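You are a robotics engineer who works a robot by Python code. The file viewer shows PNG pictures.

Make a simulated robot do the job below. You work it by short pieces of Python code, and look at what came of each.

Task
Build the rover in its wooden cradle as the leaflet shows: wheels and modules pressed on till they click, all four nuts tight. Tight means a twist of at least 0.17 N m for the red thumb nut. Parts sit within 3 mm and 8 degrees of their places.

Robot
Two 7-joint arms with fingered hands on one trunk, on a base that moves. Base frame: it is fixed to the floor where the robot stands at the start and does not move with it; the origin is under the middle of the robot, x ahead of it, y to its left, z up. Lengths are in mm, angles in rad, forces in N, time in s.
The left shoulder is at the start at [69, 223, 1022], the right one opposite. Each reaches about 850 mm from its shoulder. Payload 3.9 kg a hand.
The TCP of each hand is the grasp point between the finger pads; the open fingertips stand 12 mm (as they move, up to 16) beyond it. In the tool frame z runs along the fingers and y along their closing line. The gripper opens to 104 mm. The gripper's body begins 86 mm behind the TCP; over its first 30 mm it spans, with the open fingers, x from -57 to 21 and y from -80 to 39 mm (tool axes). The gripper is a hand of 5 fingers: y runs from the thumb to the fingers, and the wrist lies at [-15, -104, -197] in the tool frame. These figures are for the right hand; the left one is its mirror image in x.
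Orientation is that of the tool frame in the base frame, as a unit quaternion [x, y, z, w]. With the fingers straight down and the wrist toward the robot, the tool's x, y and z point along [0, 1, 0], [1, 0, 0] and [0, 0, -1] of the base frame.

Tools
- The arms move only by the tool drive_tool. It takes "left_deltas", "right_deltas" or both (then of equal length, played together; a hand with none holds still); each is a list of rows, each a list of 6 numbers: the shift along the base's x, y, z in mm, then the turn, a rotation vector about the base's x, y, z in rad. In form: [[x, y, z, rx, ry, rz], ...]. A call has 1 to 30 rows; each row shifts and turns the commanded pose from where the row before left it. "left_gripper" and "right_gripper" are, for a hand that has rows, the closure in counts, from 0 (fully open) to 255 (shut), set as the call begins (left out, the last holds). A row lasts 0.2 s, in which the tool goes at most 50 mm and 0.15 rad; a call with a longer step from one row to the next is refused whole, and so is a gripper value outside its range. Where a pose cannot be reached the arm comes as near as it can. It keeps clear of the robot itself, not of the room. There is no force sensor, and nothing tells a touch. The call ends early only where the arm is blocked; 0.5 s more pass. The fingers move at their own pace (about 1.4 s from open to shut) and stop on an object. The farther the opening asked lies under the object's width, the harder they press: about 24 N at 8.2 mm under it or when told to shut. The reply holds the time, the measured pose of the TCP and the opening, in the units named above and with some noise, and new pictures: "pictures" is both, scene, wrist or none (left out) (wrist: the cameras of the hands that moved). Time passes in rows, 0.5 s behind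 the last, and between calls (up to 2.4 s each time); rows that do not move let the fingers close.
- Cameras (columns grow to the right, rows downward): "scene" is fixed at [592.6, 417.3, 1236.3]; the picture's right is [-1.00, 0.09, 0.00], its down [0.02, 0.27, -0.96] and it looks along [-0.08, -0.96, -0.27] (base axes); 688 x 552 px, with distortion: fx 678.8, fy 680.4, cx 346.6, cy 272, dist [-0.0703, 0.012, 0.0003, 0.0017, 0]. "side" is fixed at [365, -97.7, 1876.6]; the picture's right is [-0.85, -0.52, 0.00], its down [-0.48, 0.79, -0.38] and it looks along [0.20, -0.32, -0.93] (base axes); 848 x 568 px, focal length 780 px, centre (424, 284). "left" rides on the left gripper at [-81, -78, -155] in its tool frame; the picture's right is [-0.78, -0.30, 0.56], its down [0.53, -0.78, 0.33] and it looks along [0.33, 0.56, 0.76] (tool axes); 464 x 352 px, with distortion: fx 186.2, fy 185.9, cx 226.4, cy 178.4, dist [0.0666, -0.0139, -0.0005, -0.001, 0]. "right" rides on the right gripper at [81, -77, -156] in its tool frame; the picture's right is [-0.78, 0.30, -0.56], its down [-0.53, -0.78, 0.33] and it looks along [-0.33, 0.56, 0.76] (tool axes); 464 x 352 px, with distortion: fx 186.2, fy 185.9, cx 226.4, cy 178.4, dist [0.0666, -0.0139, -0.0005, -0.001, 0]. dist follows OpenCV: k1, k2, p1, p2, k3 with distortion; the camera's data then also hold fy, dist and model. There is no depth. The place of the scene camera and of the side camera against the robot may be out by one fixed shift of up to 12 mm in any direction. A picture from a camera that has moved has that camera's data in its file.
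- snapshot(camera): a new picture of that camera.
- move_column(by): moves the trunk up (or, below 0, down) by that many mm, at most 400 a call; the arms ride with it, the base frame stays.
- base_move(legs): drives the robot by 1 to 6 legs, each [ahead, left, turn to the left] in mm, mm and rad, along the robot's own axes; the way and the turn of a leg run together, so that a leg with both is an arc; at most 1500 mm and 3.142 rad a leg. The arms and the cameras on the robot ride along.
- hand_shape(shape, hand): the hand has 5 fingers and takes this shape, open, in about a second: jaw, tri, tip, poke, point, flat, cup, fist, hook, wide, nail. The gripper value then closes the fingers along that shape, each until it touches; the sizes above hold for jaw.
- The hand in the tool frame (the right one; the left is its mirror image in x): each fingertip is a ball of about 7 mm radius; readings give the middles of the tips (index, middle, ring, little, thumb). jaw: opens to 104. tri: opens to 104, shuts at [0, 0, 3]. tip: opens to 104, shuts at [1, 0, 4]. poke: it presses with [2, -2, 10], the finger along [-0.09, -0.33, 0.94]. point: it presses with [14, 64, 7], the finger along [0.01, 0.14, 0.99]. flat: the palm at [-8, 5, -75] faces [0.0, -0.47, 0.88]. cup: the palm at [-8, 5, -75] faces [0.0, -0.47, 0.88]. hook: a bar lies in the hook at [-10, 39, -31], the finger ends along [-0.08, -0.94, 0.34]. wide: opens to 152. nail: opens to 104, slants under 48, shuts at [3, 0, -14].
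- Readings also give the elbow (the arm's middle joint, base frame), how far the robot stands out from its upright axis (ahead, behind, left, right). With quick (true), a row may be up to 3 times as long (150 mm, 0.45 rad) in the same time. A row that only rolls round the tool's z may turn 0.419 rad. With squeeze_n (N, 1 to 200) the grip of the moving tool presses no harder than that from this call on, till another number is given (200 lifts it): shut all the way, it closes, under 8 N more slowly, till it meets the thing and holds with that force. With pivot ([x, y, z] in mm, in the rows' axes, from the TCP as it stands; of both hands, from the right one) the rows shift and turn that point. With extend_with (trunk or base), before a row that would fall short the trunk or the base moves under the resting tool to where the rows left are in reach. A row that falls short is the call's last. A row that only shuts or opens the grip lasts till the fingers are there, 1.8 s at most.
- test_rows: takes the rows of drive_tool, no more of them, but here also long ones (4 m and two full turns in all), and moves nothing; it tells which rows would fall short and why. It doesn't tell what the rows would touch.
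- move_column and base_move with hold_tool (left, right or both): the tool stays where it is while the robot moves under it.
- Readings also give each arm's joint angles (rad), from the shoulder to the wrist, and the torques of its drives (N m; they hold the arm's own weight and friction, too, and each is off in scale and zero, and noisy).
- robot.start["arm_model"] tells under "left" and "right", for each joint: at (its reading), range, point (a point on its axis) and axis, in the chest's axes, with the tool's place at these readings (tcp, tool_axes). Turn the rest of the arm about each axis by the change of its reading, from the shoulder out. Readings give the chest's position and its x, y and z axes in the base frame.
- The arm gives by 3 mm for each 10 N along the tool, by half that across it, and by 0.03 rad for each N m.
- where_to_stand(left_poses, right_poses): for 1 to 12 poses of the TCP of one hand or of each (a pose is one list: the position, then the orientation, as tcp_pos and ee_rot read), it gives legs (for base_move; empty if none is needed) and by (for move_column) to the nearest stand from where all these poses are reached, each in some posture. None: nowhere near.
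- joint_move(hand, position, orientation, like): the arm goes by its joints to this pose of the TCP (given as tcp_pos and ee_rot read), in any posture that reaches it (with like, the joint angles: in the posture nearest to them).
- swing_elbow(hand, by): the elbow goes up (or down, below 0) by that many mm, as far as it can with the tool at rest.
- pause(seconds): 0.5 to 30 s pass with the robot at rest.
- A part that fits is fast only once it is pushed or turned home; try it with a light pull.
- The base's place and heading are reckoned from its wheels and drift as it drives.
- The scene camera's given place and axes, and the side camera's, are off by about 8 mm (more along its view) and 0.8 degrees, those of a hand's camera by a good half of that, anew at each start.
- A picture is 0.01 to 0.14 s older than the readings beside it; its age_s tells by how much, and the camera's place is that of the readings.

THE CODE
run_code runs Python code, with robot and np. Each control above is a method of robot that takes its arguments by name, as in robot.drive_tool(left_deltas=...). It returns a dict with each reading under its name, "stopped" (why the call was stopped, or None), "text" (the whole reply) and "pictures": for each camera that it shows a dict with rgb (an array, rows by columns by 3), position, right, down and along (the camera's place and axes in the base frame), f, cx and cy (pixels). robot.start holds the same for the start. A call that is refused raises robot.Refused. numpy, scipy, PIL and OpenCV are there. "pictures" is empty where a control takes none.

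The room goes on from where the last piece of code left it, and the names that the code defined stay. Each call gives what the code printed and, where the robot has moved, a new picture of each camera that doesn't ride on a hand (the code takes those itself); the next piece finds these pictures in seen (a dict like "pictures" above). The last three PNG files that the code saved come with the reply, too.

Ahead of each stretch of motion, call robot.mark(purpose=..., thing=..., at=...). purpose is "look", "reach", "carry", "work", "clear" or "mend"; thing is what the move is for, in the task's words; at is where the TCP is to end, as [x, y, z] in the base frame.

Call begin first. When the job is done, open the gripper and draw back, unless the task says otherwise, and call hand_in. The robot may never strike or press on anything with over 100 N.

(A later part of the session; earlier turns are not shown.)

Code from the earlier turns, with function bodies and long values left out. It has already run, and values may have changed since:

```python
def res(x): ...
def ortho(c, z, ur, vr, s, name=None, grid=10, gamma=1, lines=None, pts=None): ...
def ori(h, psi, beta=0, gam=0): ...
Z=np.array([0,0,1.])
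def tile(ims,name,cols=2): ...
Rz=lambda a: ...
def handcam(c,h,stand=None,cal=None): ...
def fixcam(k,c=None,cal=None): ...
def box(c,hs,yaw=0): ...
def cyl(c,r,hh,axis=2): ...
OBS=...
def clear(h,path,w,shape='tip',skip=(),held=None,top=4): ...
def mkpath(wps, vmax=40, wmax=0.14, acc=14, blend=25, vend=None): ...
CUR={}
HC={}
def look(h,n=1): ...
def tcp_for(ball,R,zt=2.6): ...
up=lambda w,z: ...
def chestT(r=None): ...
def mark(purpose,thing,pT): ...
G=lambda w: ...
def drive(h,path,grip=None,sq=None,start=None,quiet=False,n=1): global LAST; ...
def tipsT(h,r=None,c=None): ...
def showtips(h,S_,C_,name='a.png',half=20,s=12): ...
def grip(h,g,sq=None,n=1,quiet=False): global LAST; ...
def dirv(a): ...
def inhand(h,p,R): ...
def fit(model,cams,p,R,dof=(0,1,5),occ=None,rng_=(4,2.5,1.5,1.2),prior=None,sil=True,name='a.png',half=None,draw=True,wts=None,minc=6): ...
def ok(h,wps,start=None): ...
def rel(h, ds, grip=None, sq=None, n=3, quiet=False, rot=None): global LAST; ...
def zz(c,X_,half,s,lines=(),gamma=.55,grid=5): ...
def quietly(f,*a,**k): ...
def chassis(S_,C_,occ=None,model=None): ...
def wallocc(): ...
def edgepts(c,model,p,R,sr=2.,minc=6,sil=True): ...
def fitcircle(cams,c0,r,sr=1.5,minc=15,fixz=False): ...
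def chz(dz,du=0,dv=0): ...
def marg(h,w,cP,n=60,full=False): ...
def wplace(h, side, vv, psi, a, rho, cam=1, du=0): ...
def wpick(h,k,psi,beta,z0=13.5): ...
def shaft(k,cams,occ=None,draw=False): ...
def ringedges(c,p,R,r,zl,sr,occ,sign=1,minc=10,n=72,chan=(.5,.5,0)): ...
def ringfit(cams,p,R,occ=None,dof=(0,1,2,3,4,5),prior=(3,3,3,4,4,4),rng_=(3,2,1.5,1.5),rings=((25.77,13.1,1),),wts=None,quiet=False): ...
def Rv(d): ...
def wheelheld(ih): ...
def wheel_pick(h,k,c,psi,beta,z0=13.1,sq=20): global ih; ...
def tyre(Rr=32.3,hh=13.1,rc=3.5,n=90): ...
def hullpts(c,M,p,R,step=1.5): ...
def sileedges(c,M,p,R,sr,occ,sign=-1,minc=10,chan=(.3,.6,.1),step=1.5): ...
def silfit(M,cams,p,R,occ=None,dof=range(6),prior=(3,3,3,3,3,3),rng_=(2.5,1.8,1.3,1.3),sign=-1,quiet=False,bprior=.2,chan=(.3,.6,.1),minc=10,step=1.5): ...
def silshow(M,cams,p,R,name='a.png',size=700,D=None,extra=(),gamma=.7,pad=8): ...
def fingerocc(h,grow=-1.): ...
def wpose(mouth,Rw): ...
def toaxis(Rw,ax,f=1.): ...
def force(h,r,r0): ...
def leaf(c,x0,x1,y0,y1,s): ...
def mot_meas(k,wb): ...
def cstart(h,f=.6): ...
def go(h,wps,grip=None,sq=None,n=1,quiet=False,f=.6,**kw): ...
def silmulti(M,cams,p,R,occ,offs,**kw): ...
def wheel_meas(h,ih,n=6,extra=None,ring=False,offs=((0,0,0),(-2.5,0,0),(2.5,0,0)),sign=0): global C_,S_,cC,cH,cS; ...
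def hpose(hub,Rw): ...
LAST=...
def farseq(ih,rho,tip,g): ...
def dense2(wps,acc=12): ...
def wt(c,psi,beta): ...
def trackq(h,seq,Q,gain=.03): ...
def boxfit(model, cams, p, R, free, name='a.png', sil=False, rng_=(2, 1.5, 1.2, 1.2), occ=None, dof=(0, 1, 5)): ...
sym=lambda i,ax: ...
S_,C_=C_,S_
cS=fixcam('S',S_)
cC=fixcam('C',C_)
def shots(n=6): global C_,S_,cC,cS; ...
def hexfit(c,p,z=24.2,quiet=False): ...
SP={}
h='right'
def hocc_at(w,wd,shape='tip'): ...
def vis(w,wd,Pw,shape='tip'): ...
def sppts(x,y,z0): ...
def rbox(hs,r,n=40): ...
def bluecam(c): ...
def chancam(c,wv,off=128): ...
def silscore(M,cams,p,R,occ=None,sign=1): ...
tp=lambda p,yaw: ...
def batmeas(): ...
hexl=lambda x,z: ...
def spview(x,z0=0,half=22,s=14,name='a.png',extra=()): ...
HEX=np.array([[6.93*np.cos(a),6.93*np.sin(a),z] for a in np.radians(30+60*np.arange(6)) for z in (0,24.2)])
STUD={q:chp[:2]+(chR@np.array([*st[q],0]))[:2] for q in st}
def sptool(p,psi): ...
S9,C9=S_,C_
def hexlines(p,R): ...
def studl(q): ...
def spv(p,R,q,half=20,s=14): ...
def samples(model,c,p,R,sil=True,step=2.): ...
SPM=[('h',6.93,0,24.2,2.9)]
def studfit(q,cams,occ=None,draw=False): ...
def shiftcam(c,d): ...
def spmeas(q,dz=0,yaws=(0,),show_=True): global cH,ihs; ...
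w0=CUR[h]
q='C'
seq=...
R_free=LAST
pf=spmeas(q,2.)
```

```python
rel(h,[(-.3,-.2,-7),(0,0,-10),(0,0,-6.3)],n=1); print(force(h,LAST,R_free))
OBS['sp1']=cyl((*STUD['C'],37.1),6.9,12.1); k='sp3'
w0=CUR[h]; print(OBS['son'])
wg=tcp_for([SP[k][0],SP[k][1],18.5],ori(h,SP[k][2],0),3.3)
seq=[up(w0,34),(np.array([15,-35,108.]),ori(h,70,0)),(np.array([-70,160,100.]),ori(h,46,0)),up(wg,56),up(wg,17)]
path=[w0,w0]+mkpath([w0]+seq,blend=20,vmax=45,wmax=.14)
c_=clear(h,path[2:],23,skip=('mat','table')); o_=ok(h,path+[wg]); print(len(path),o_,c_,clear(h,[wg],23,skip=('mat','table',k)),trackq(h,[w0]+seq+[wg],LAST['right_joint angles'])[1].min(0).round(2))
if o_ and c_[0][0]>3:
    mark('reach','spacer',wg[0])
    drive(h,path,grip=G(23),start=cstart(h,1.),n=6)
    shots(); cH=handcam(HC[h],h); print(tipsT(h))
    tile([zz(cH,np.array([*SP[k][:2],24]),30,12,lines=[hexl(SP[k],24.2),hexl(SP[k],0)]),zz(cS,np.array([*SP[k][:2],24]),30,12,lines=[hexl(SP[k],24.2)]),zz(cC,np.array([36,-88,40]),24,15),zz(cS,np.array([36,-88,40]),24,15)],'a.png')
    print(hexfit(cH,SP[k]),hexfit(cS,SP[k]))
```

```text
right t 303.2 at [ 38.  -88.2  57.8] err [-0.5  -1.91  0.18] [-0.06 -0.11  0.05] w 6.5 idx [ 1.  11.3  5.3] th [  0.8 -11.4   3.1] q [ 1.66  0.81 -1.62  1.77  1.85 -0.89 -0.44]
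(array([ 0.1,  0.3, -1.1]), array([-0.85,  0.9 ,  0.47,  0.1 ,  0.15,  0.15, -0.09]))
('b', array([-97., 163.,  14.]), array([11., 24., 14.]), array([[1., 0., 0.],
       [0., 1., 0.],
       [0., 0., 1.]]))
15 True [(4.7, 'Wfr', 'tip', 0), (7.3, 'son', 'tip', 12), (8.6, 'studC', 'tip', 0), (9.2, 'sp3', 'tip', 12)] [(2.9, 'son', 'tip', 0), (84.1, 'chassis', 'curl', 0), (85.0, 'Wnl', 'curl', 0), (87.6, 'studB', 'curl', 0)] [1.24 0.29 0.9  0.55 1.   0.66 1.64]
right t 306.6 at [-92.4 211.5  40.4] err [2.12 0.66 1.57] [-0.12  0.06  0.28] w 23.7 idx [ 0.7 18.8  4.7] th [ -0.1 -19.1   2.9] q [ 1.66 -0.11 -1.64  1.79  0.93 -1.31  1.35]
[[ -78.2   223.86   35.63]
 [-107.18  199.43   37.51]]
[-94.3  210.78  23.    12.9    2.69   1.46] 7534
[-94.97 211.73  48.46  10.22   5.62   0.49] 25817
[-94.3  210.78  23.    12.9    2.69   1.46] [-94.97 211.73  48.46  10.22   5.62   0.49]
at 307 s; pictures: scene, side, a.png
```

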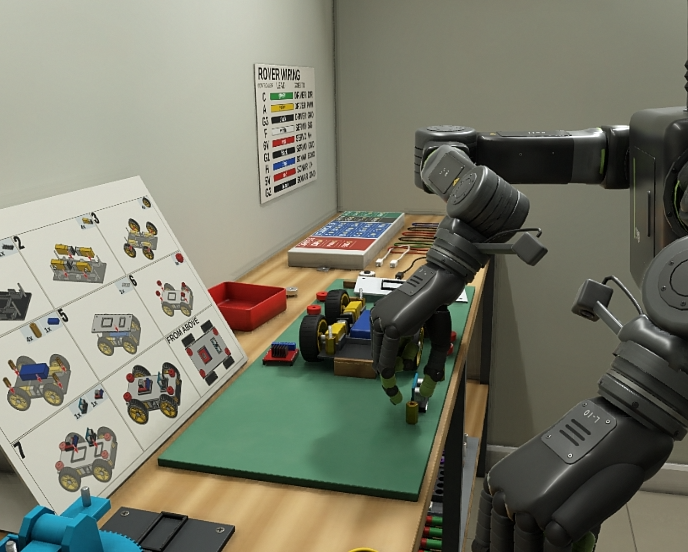

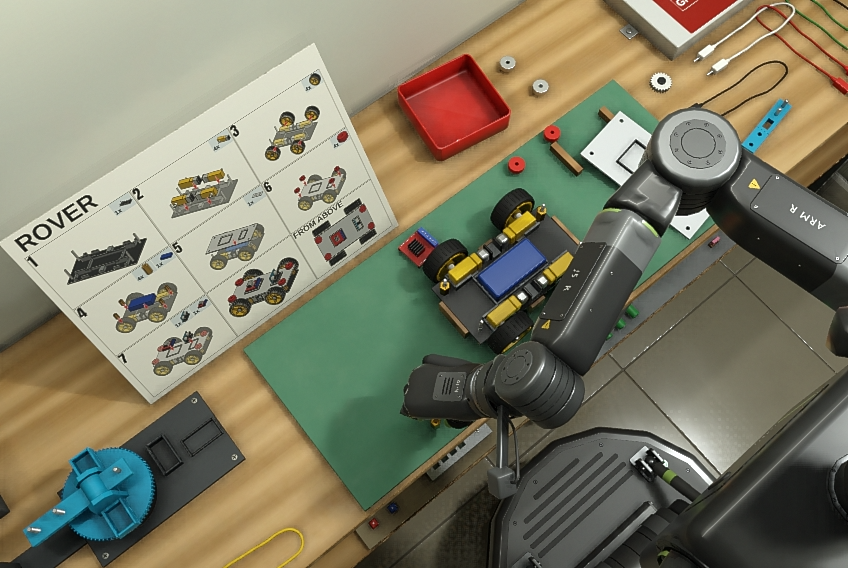

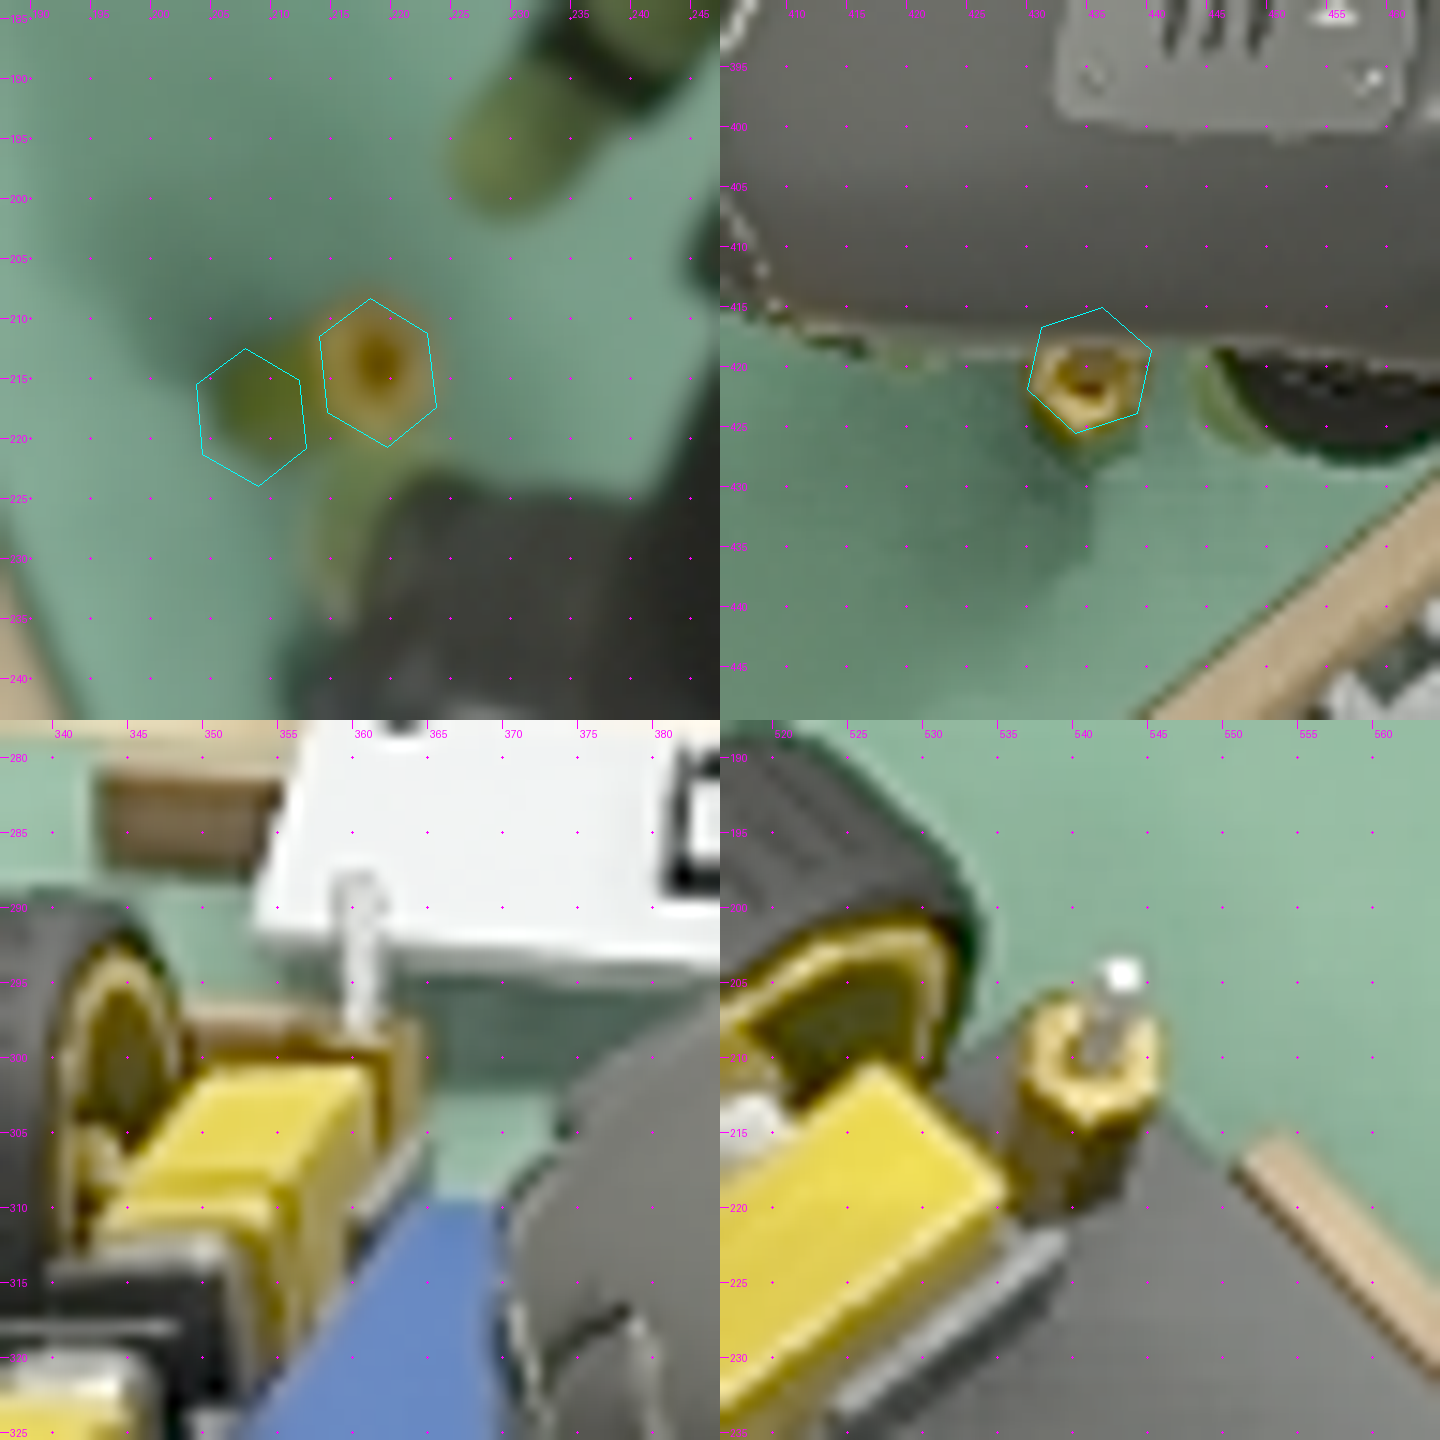

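```python
def gapmid(h):
    T_=tipsT(h); d=(T_[0]-T_[1]); d/=np.linalg.norm(d); return (T_[0]-6.9*d+T_[1]+7.6*d)/2
rel(h,[(-.9,-.4,-9),(0,0,-5.5),(0,0,-3)],quiet=True,n=4); e=np.array([-94.2,211.1])-gapmid(h)[:2]; print(gapmid(h),e)
if np.linalg.norm(e)>1.4: rel(h,[(*(e*.5),0)],quiet=True); print(gapmid(h))
grip(h,255,sq=6,n=6); print(tipsT(h))
shots(); cH=handcam(HC[h],h); spview(SP[k],half=20,s=14,name='b.png')
pf=fit(SPM,[cS,cC],(*SP[k][:2],0),Rz(np.radians(SP[k][2])),dof=range(6),occ=fingerocc(h,-2),rng_=(1.3,1,1),sil=False,prior=(2,2,.5,3,3,6),draw=False)
ihs=inhand(h,*pf); print(ihs[0])
w0=CUR[h]; q='B'
seq=[sptool((-93,209,42),40),sptool((-62,140,80),56),sptool((*STUD[q],79),68),sptool((*STUD[q],67.5),68)]
path=mkpath([w0]+seq,vmax=36,blend=16)
held=np.c_[ihs[0]+np.array([[0,0,z] for z in (5,12,19)])@ihs[1].T,np.full(3,7.)]
print(len(path),ok(h,path+[sptool((*STUD[q],36),68)]),clear(h,path[:-1],12,skip=('mat','table',k),held=held),clear(h,[sptool((*STUD[q],37),68)],23,skip=('mat','table',k)))
```

```text
[-95.21 210.27  18.51] [1.01 0.83]
right t 308.9 at [-95.2 210.   22.2] err [ 0.24 -0.49  0.85] [-0.03  0.05  0.25] w 8.9 idx [1.8 5.3 1.4] th [ 0.9 -7.3  2.1] q [ 1.54 -0.1  -1.61  1.79  0.84 -1.36  1.3 ]
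[[ -92.17  214.69   20.75]
 [-101.41  206.08   20.06]]
fit [-94.25 210.26   0.04] shift [ 0.26 -0.6   0.04] rot [1.12 0.58 1.57] n [24, 30] med 0.35
[-0.35  0.92 22.11]
8 True [(7.6, 'son', 'tip', 0), (9.0, 'studB', 'held', 6), (18.6, 'Wnl', 'held', 6), (29.4, 'Mnl', 'held', 6)] [(-1.6, 'Wnl', 'tip', 0), (1.7, 'Mnl', 'tip', 0), (8.1, 'studB', 'tip', 0), (9.8, 'Mnls', 'tip', 0)]
at 309 s; pictures: scene, side, b.png
```

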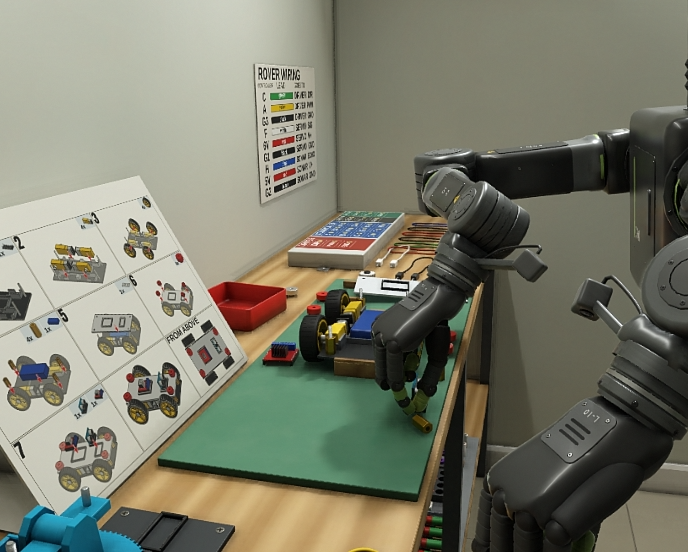

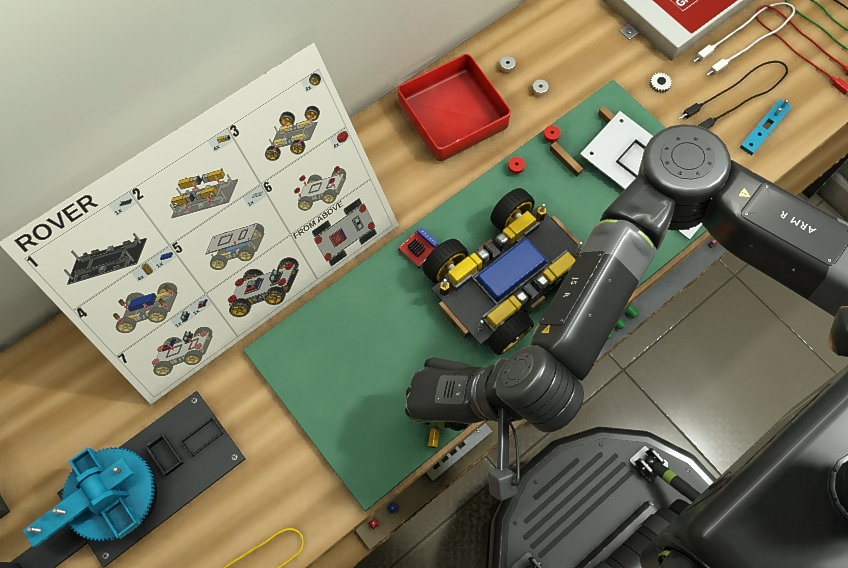

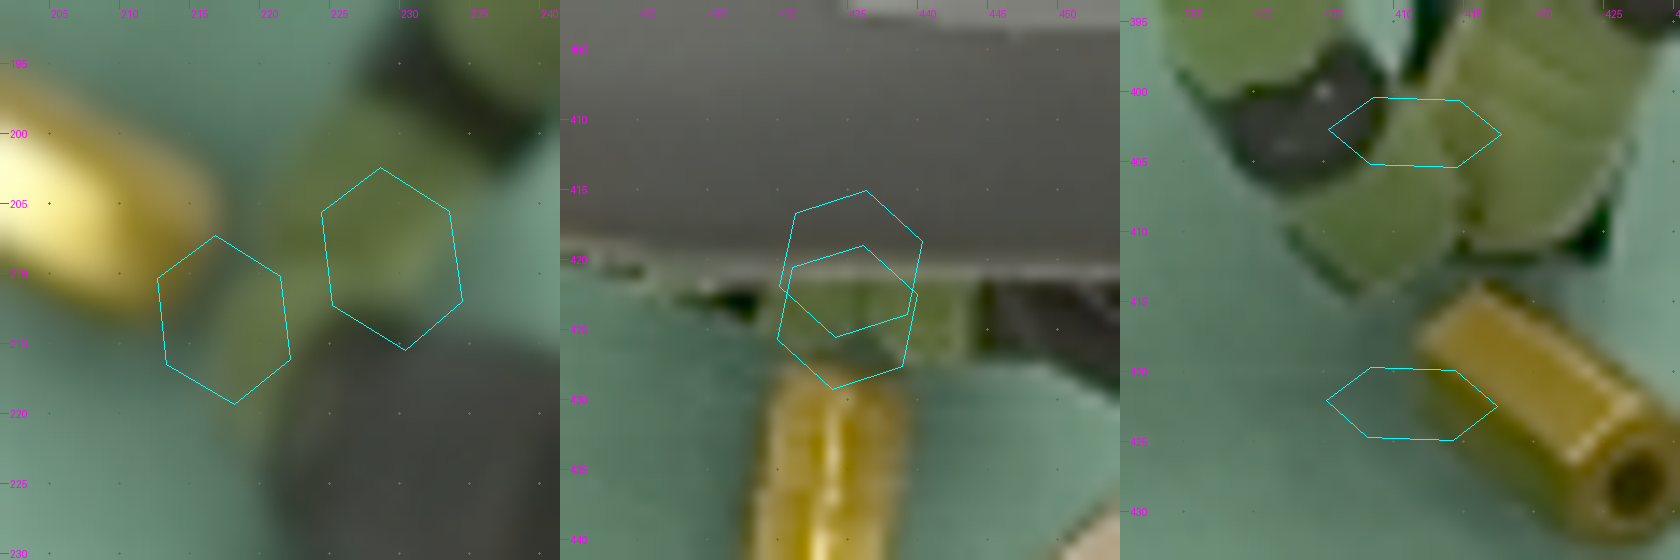

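```python
shots(12); look(h,8); cH=handcam(HC[h],h)
showtips(h,S_,C_,name='a.png',half=22,s=11); print(tipsT(h))
tile([ortho(cS,12,(-130,-80),(195,250),12,grid=5,gamma=.7),zz(cC,np.array([-105,225,6]),22,14),zz(cH,np.array([-105,225,6]),30,10)],'b.png',cols=3)
```

```text
[431.8 421.4] [441.5 422.9] [408.9 407. ] [418.3 405. ] [227.7 205.5] [224.5 216.4] 
[[ -92.17  214.69   20.75]
 [-101.41  206.08   20.06]]
at 309 s; pictures: a.png, b.png
```

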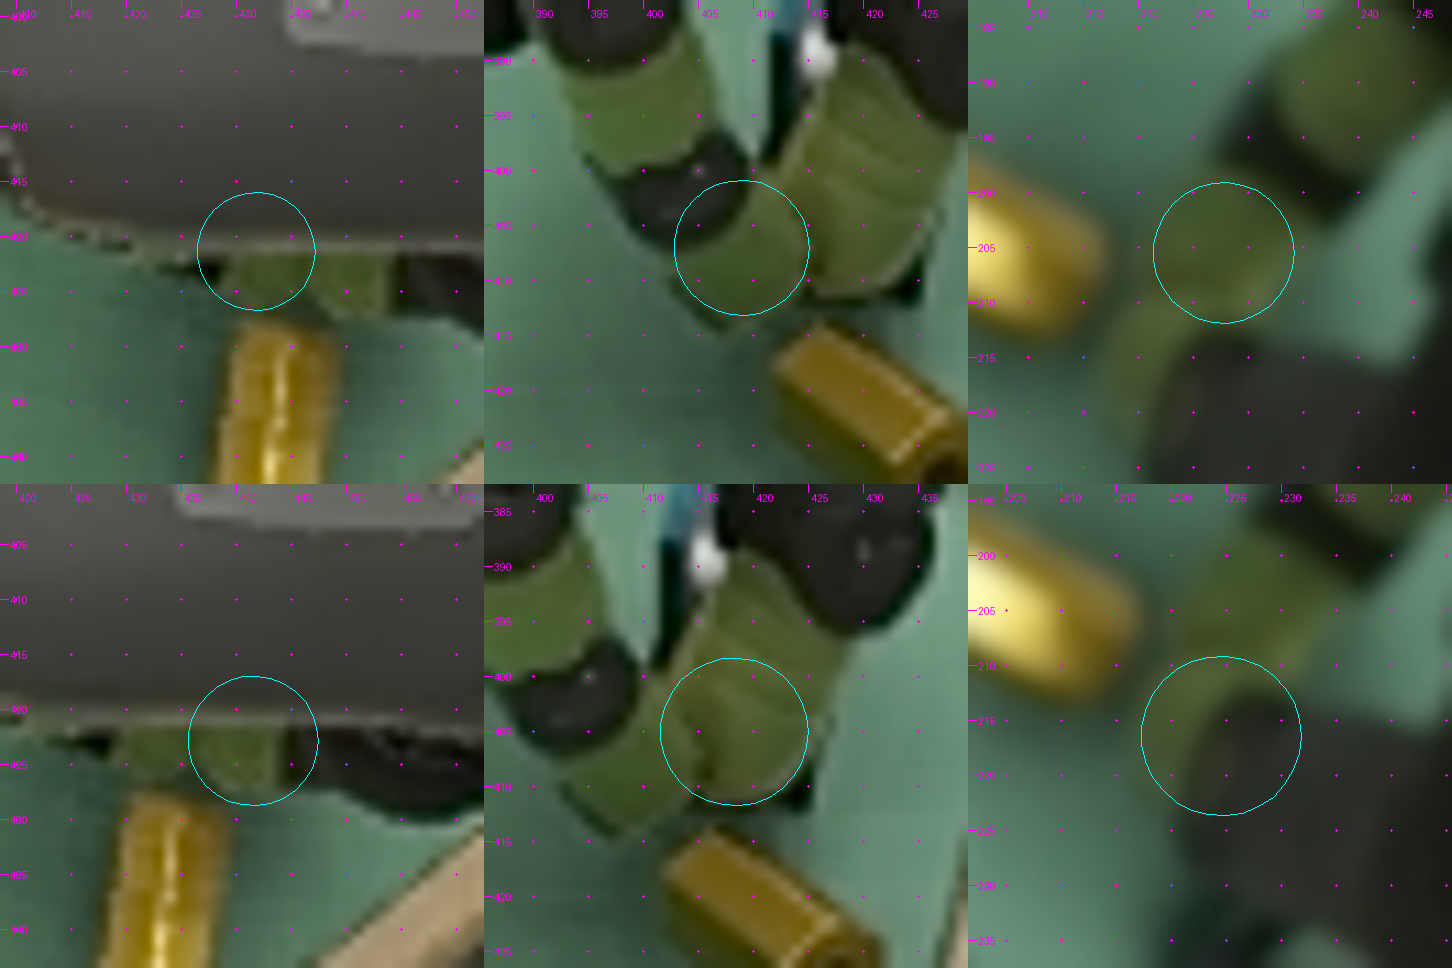

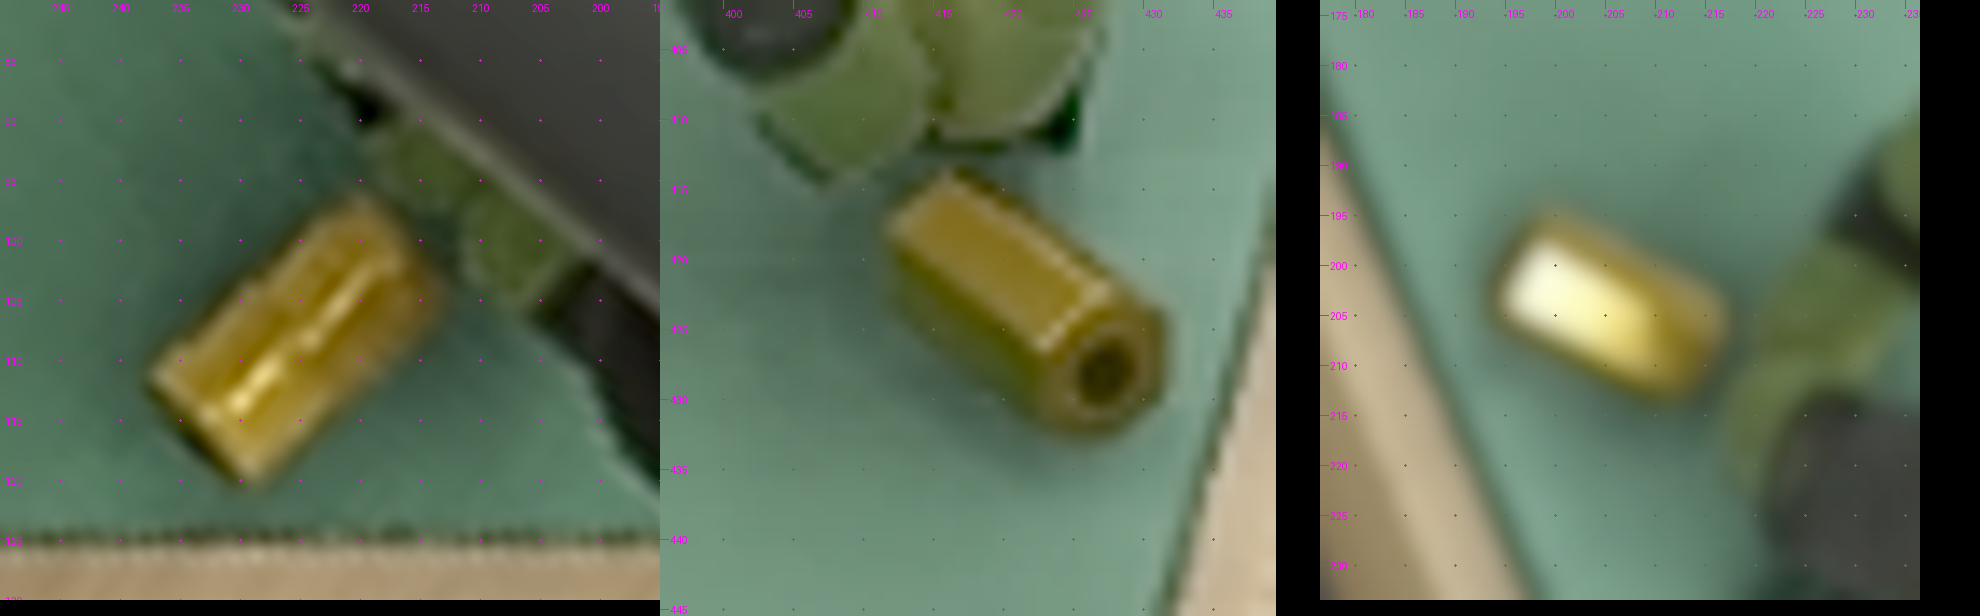

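```python
def lieR(head,roll):
    a=dirv(head); x=np.cross(Z,a); return np.c_[x,np.cross(a,x),a]@Rz(np.radians(roll))
cy=[chancam(c,(1.2,-1.2,0)) for c in (cS,cC,cH)]
HEXC=HEX-[0,0,12.1]; out=[]
for roll in (0,10,20,30,40,50):
    f=silfit(HEXC,cy[:2],(-107.5,226.5,6.3),lieR(133,roll),occ=None,sign=1,quiet=True,prior=(3,3,2,3,3,3),minc=8); out.append((round(silscore(HEXC,cy[:2],*f),1),roll,f[0].round(2),f[1][:,2].round(3),f))
for o_ in out: print(o_[:4])
f=max(out,key=lambda x:x[0])[4]; LS=f
V=lambda f:[f[0]+HEXC[[2*i,2*i+1]]@f[1].T for i in range(6)]+hexlines(f[0]-f[1]@[0,0,12.1],f[1])
tile([zz(c,f[0],16,18,lines=L,gamma=.7) for L in (V(f),[]) for c in (cS,cC,cH)],'a.png',cols=3)
```

```text
(np.float64(48.3), 0, array([-107.8 ,  224.37,    6.84]), array([-0.68,  0.73, -0.  ]))
(np.float64(48.0), 10, array([-107.79,  224.37,    6.82]), array([-0.68,  0.73,  0.  ]))
(np.float64(41.5), 20, array([-107.67,  224.27,    6.68]), array([-0.68,  0.73,  0.01]))
(np.float64(38.8), 30, array([-107.71,  224.32,    6.8 ]), array([-0.68,  0.73,  0.01]))
(np.float64(41.6), 40, array([-107.76,  224.37,    6.94]), array([-0.68,  0.73,  0.03]))
(np.float64(47.0), 50, array([-107.84,  224.46,    7.49]), array([-0.68,  0.74, -0.  ]))
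at 309 s; pictures: a.png
```

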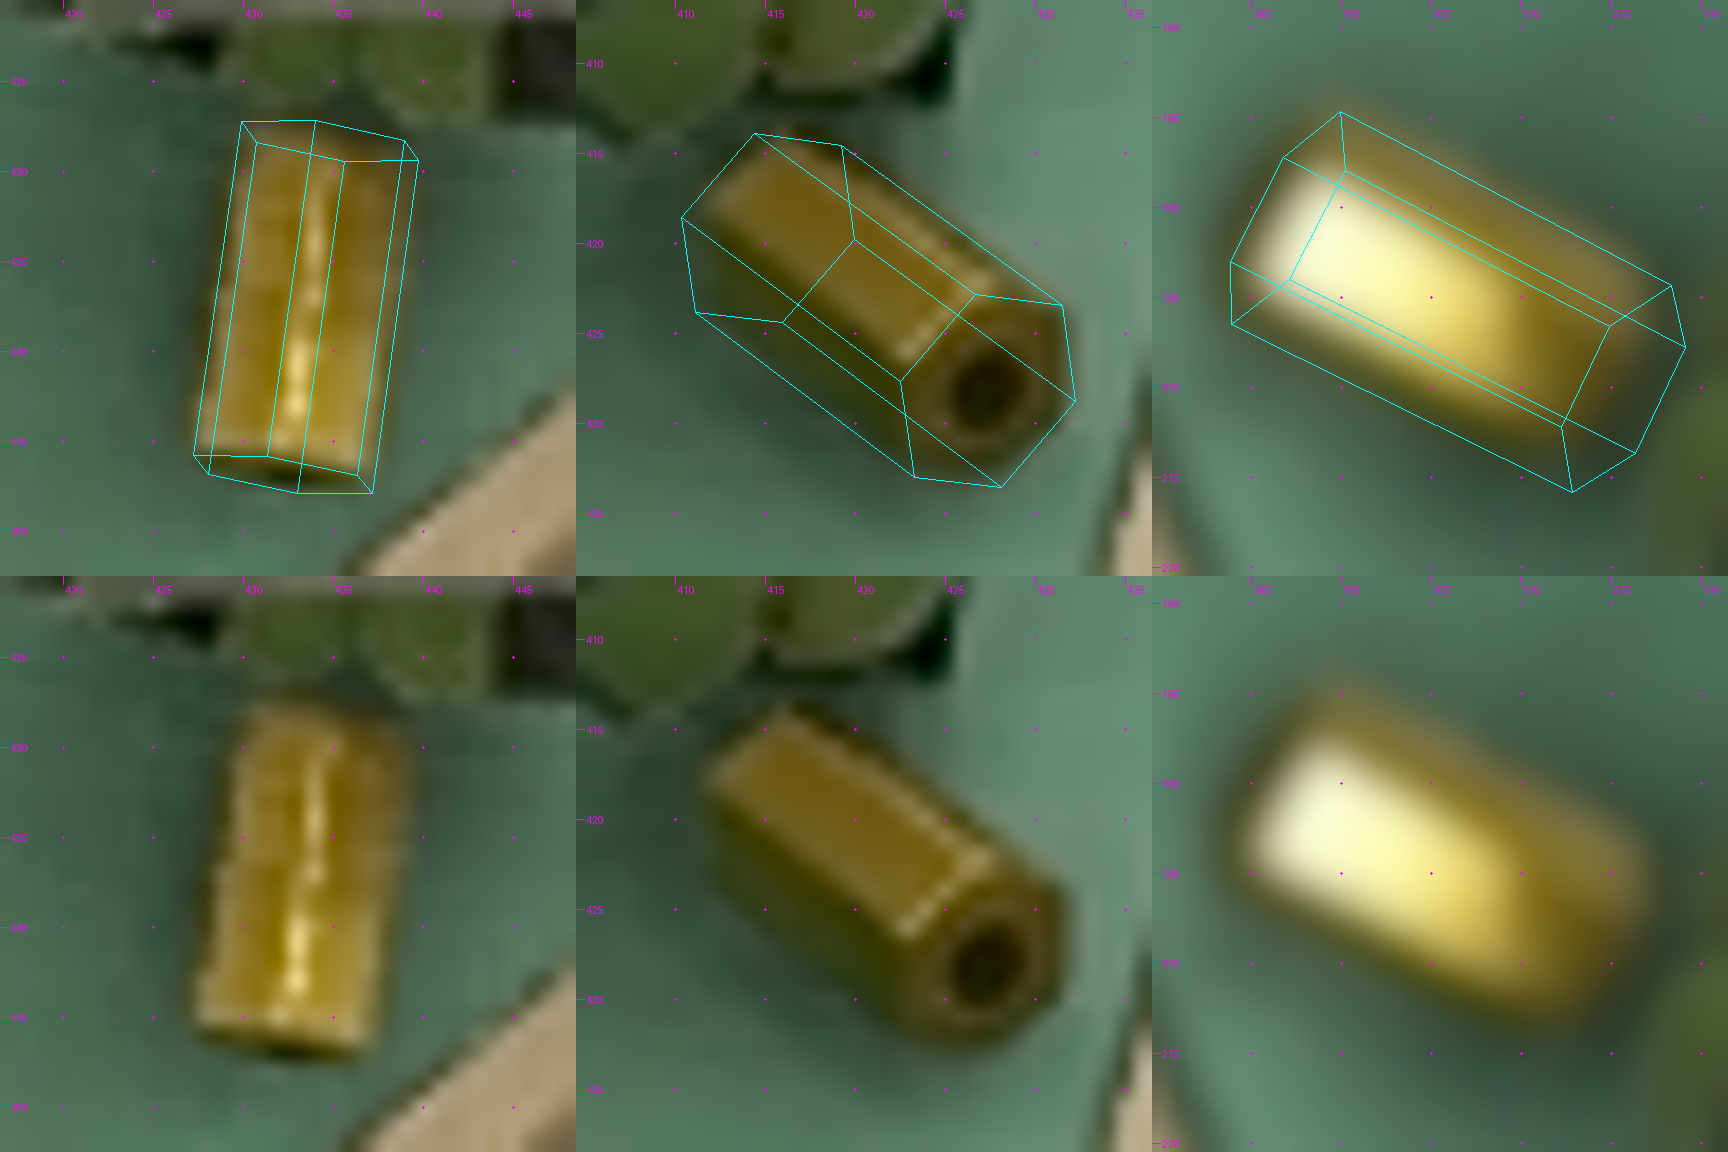

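```python
LC=np.array([-107.8,224.4,6.7]); ax=dirv(133); Q0=LAST['right_joint angles']; cP=chestT()
OBS['sp3']=box(LC,(12.1,6.5,6.7),133)
for be in (-35,-40,-45):
    wg=tcp_for([*(LC-4.5*ax)[:2],7.8],ori(h,43,be),3.5)
    print(be,marg(h,wg,cP),clear(h,[wg],24,skip=('sp3',),top=4),vis(wg,24,np.array([LC+ax*t+[0,0,5] for t in range(-12,13,3)])))
for q in 'BD':
  for psi in (-15,0,15,30,45,60,75,90,105,120):
    s=''
    for be in (45,50):
        R=ori(h,psi,be)
        zmin=next((z for z in range(42,85) if clear(h,[tcp_for([*STUD[q],z],R,3.3)],18,skip=('stud'+q,),top=1)[0][0]>0.5),99)
        w=tcp_for([*STUD[q],83],R,3.3)
        s+='| %3d z%d v%s m%s '%(be,zmin,vis(w,12,sppts(*STUD[q],66)),marg(h,w,cP,n=30))
    print(q,psi,s)
```

```text
-35 0.57 [(-0.9, 'son', 'fin', 0), (1.0, 'mat', 'tip', 0), (9.0, 'table', 'tip', 0), (25.1, 'Wnl', 'palm', 0)] [100, 100]
-40 0.6 [(-3.2, 'son', 'fin', 0), (1.0, 'mat', 'tip', 0), (9.0, 'table', 'tip', 0), (15.0, 'Wnl', 'palm', 0)] [100, 100]
-45 0.62 [(-5.4, 'son', 'fin', 0), (0.9, 'mat', 'tip', 0), (4.8, 'Wnl', 'wrist', 0), (6.1, 'studB', 'palm', 0)] [100, 100]
B -15 |  45 z60 v[57, 0] m-32 |  50 z60 v[57, 0] m-56 
B 0 |  45 z65 v[19, 100] m0 |  50 z65 v[42, 100] m-18 
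B 15 |  45 z68 v[0, 100] m0 |  50 z68 v[15, 100] m0 
B 30 |  45 z71 v[0, 100] m0 |  50 z71 v[0, 100] m0 
B 45 |  45 z71 v[0, 100] m0.23 |  50 z71 v[0, 100] m0.06 
B 60 |  45 z69 v[0, 92] m0.39 |  50 z70 v[0, 88] m0.18 
B 75 |  45 z68 v[0, 84] m0.3 |  50 z69 v[0, 80] m0.28 
B 90 |  45 z65 v[0, 80] m0.27 |  50 z67 v[0, 76] m0.24 
B 105 |  45 z60 v[0, 84] m0.29 |  50 z62 v[15, 80] m0.25 
B 120 |  45 z55 v[23, 84] m0.38 |  50 z56 v[38, 84] m0.34 
D -15 |  45 z71 v[0, 0] m0.0 |  50 z71 v[30, 0] m0.0 
D 0 |  45 z68 v[0, 100] m0.32 |  50 z68 v[0, 100] m0.0 
D 15 |  45 z65 v[0, 100] m0.25 |  50 z65 v[0, 100] m0.09 
D 30 |  45 z60 v[0, 100] m0.18 |  50 z60 v[0, 100] m0.19 
D 45 |  45 z54 v[0, 100] m0.06 |  50 z54 v[0, 100] m0.05 
D 60 |  45 z56 v[0, 100] m-7 |  50 z56 v[0, 100] m-14 
D 75 |  45 z61 v[0, 84] m-12 |  50 z63 v[0, 84] m-25 
D 90 |  45 z67 v[0, 84] m0.02 |  50 z68 v[0, 84] m-6 
D 105 |  45 z70 v[7, 88] m0.13 |  50 z71 v[23, 88] m0.09 
D 120 |  45 z71 v[46, 88] m0.27 |  50 z72 v[50, 88] m0.24
at 309 s; pictures: none, as the robot has not moved
```

```python
s9,c9=fixcam('S',S9),fixcam('C',C9)
tile([ortho(s9,20,(-120,-75),(130,195),11,grid=5,gamma=.7),zz(c9,np.array([-97,163,14]),24,15,gamma=.6),zz(s9,np.array([-97,163,14]),26,14,gamma=.6),zz(cC,np.array([-97,163,14]),24,15,gamma=.6)],'a.png')
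for be,off in ((-25,4),(-30,4),(-30,3),(-35,3)):
    wg=tcp_for([*(LC-off*ax)[:2],7.8],ori(h,43,be),3.5)
    print(be,off,clear(h,[wg],22,skip=('sp3',),top=2))
for psi in (90,105,120,135,150):
    s=''
    for be in (55,60,65):
        R=ori(h,psi,be)
        zmin=next((z for z in range(42,85) if clear(h,[tcp_for([*STUD['B'],z],R,3.3)],18,skip=('studB',),top=1)[0][0]>0.5),99)
        w=tcp_for([*STUD['B'],83],R,3.3)
        s+='| %3d z%d v%s m%s '%(be,zmin,vis(w,12,sppts(*STUD['B'],66)),marg(h,w,cP,n=40))
    print(psi,s)
```

```text
-25 4 [(1.0, 'mat', 'tip', 0), (4.1, 'son', 'fin', 0)]
-30 4 [(1.0, 'mat', 'tip', 0), (1.8, 'son', 'fin', 0)]
-30 3 [(1.0, 'mat', 'tip', 0), (2.3, 'son', 'fin', 0)]
-35 3 [(-0.4, 'son', 'fin', 0), (1.0, 'mat', 'tip', 0)]
90 |  55 z68 v[11, 73] m0.21 |  60 z69 v[34, 69] m0.2 |  65 z71 v[65, 65] m0.19 
105 |  55 z64 v[34, 80] m0.22 |  60 z67 v[65, 80] m0.2 |  65 z69 v[65, 76] m0.18 
120 |  55 z59 v[61, 84] m0.3 |  60 z61 v[61, 84] m0.27 |  65 z64 v[61, 84] m0.26 
135 |  55 z54 v[61, 88] m0.44 |  60 z57 v[61, 88] m0.41 |  65 z60 v[61, 88] m0.39 
150 |  55 z60 v[65, 100] m0.62 |  60 z63 v[65, 100] m0.6 |  65 z66 v[65, 100] m0.58
at 309 s; pictures: a.png
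```

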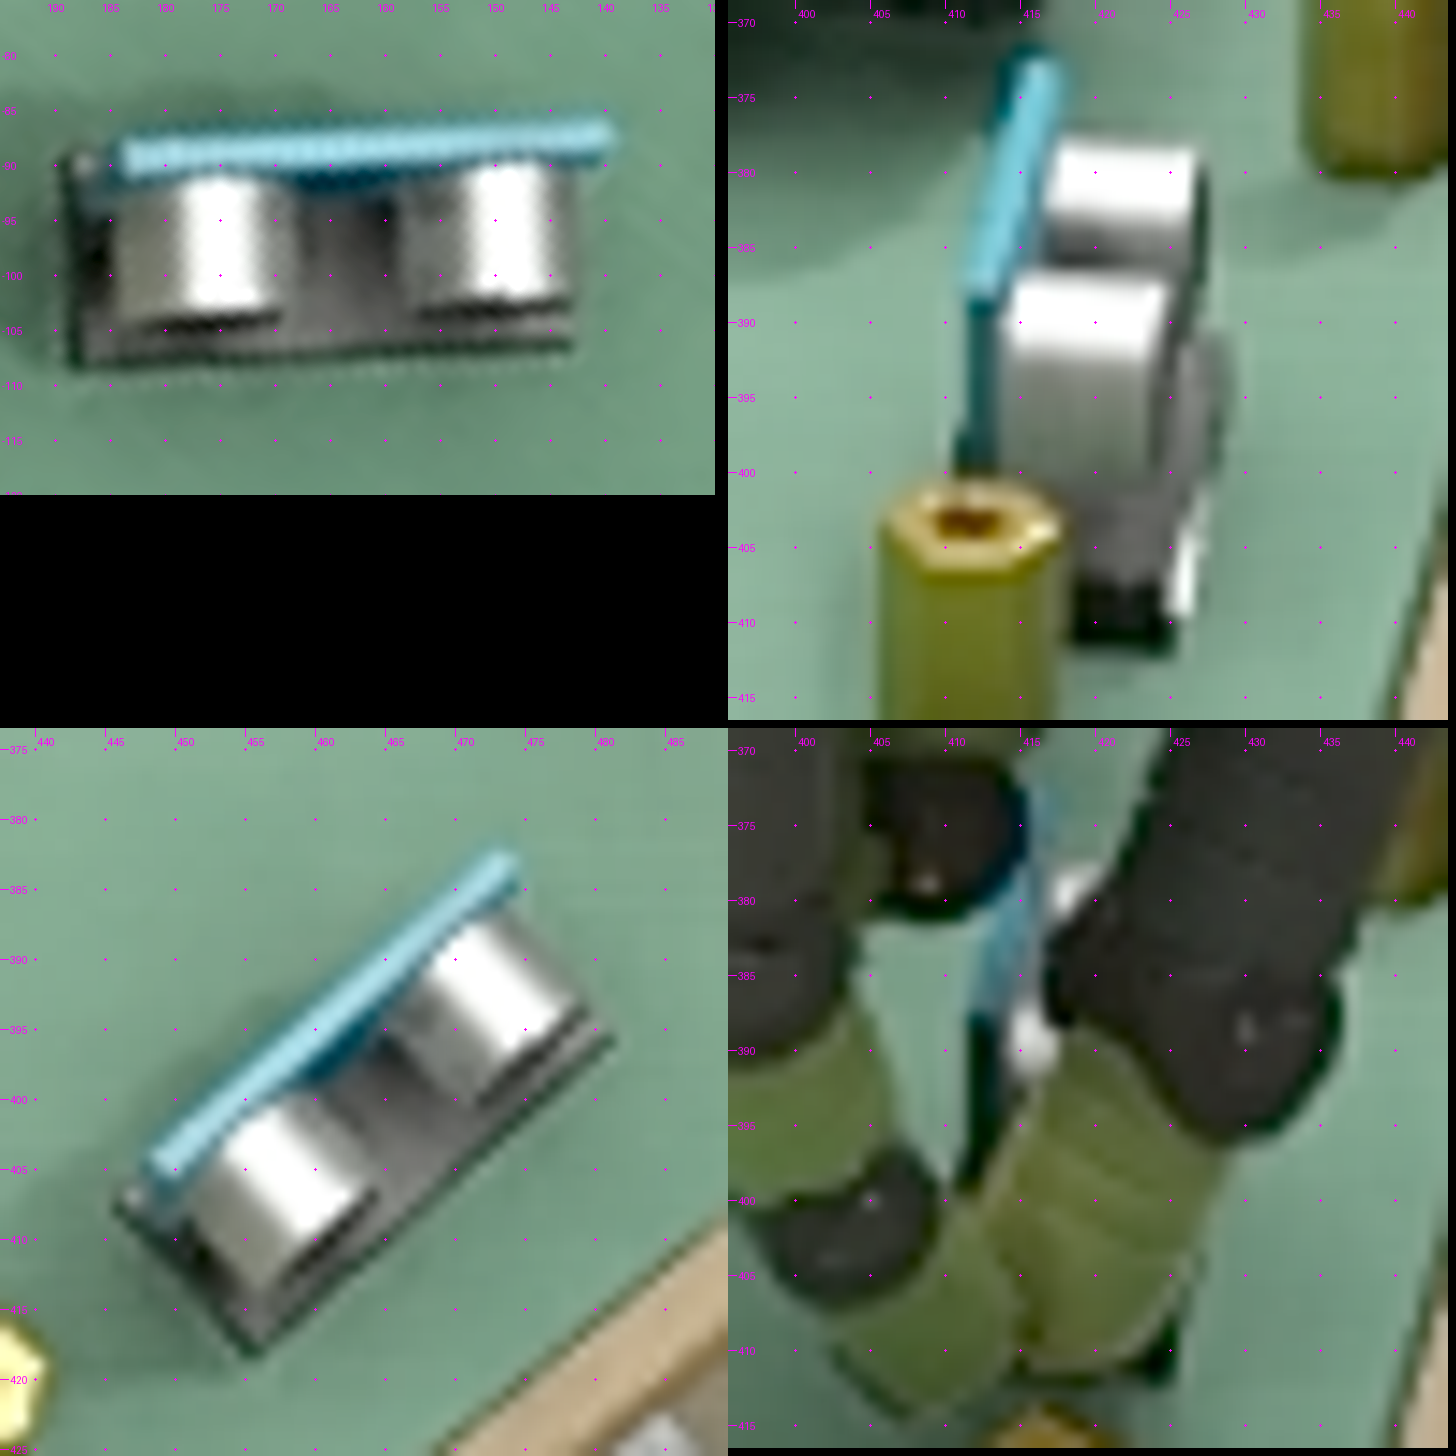

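```python
OBS['son']=box((-98,163,13),(8,23,13),2); OBS['sonb']=box((-90.5,163,14),(1.3,23,14.3),2)
PP=LC-4*ax+.5*dirv(43)
wg=tcp_for([*PP[:2],7.8],ori(h,43,-30),3.5); w0=CUR[h]
seq=[(w0[0]+[-1,1,8],ori(h,39,-4)),up(wg,20),up(wg,13)]
path=mkpath([w0]+seq,vmax=30,blend=8)
print(len(path),ok(h,path+[wg]),clear(h,path,25,skip=('mat','table')),clear(h,[wg],25,skip=('table',)))
mark('mend','spacer',wg[0])
drive(h,path,grip=G(25),start=cstart(h),n=8); R_free=LAST
shots(8); cH=handcam(HC[h],h); print(tipsT(h),gapmid(h),PP)
def tipl(c): return [np.array(circ3(c,X_,r_)) for X_,r_ in zip(tipsT(h),(6.9,7.6))]
def circ3(c,X_,r_):
    d=X_-c['position']; d/=np.linalg.norm(d); a=np.cross(d,Z); a/=np.linalg.norm(a); b=np.cross(d,a); return [X_+r_*(np.cos(t)*a+np.sin(t)*b) for t in np.linspace(0,6.29,25)]
tile([zz(c,LC+[0,0,6],28,10,lines=V(LS)+tipl(c),gamma=.7) for c in (cS,cC,cH)],'a.png',cols=3)
```

```text
6 True [(6.2, 'son', 'tip', 0), (7.4, 'sp3', 'tip', 5), (15.1, 'sonb', 'tip', 0), (45.6, 'Wnl', 'palm', 5)] [(1.0, 'mat', 'tip', 0), (4.2, 'son', 'fin', 0), (4.9, 'sp3', 'tip', 0), (9.2, 'sonb', 'curl', 0)]
right t 310.7 at [-103.5  220.1   24. ] err [-0.03 -0.39  0.19] [ 0.05 -0.1  -0.26] w 24.8 idx [ 0.  20.1  4.2] th [  0.  -20.1   2.9] q [ 1.31  0.12 -1.47  1.82  0.95 -0.94  1.18]
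[[ -90.21  235.34   20.42]
 [-119.29  207.57   21.47]] [-104.49  221.7    20.94] [-104.71  221.82    6.7 ]
at 311 s; pictures: scene, side, a.png
```

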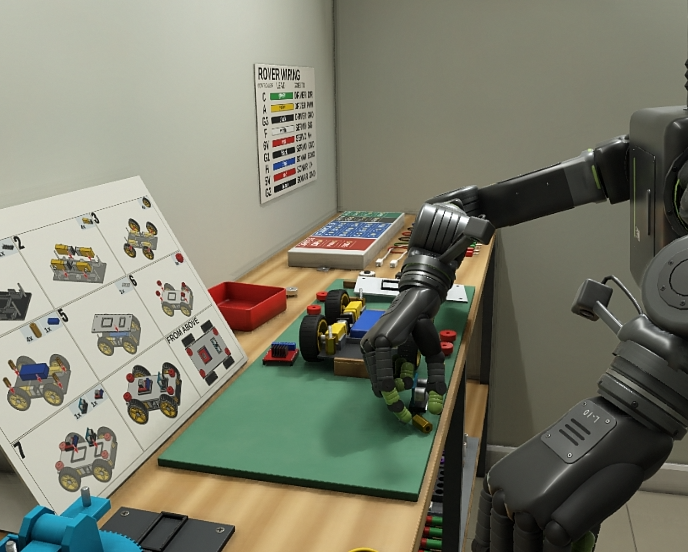

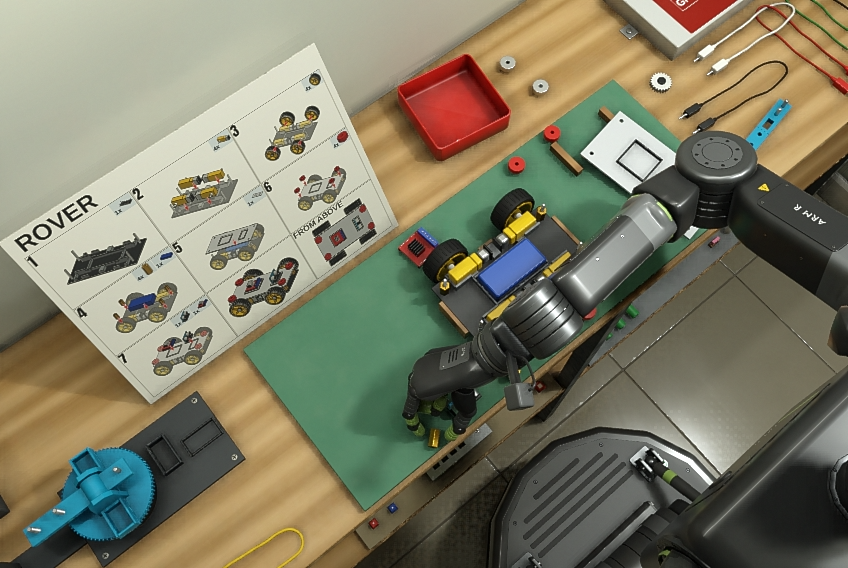

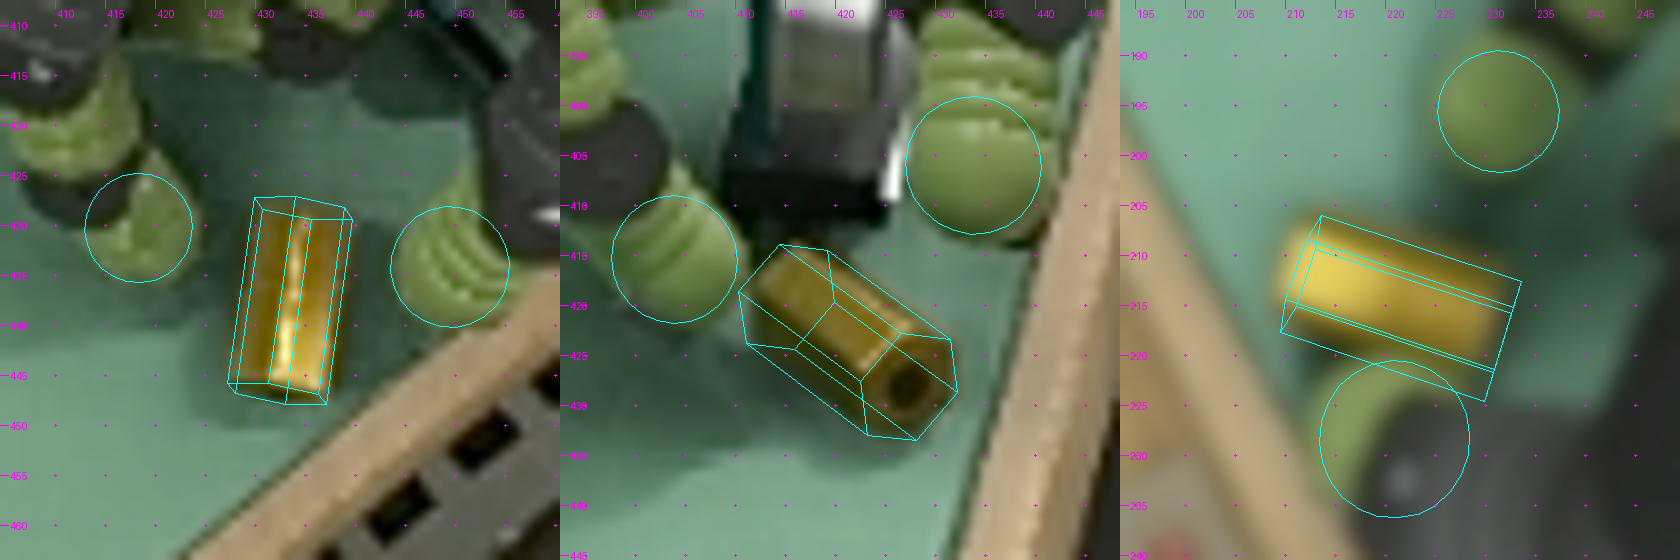

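```python
rel(h,[(-.1,.1,-6,1.7,-1.8,0),(0,0,-4.5),(0,0,-2.5)],n=4); print(tipsT(h),gapmid(h),force(h,LAST,R_free))
shots(6); cH=handcam(HC[h],h)
tile([zz(c,LC+[0,0,3],28,10,lines=V(LS)+tipl(c),gamma=.7) for c in (cS,cC,cH)],'a.png',cols=3)
```

```text
right t 311.6 at [-102.6  219.1   15.3] err [ 1.06 -1.53  4.43] [ 0.04 -0.05 -0.2 ] w 25.5 idx [ 0.  20.1  4.2] th [  0.8 -19.8   3.2] q [ 1.29  0.14 -1.5   1.83  0.88 -0.9   1.19]
[[ -89.13  234.4    12.52]
 [-118.55  207.42   12.02]] [-103.58  221.15   12.27] (array([ 0.1,  4.6, -8.4]), array([-0.41,  0.06,  0.41, -0.13,  0.04,  0.01, -0.07]))
at 312 s; pictures: scene, side, a.png
```

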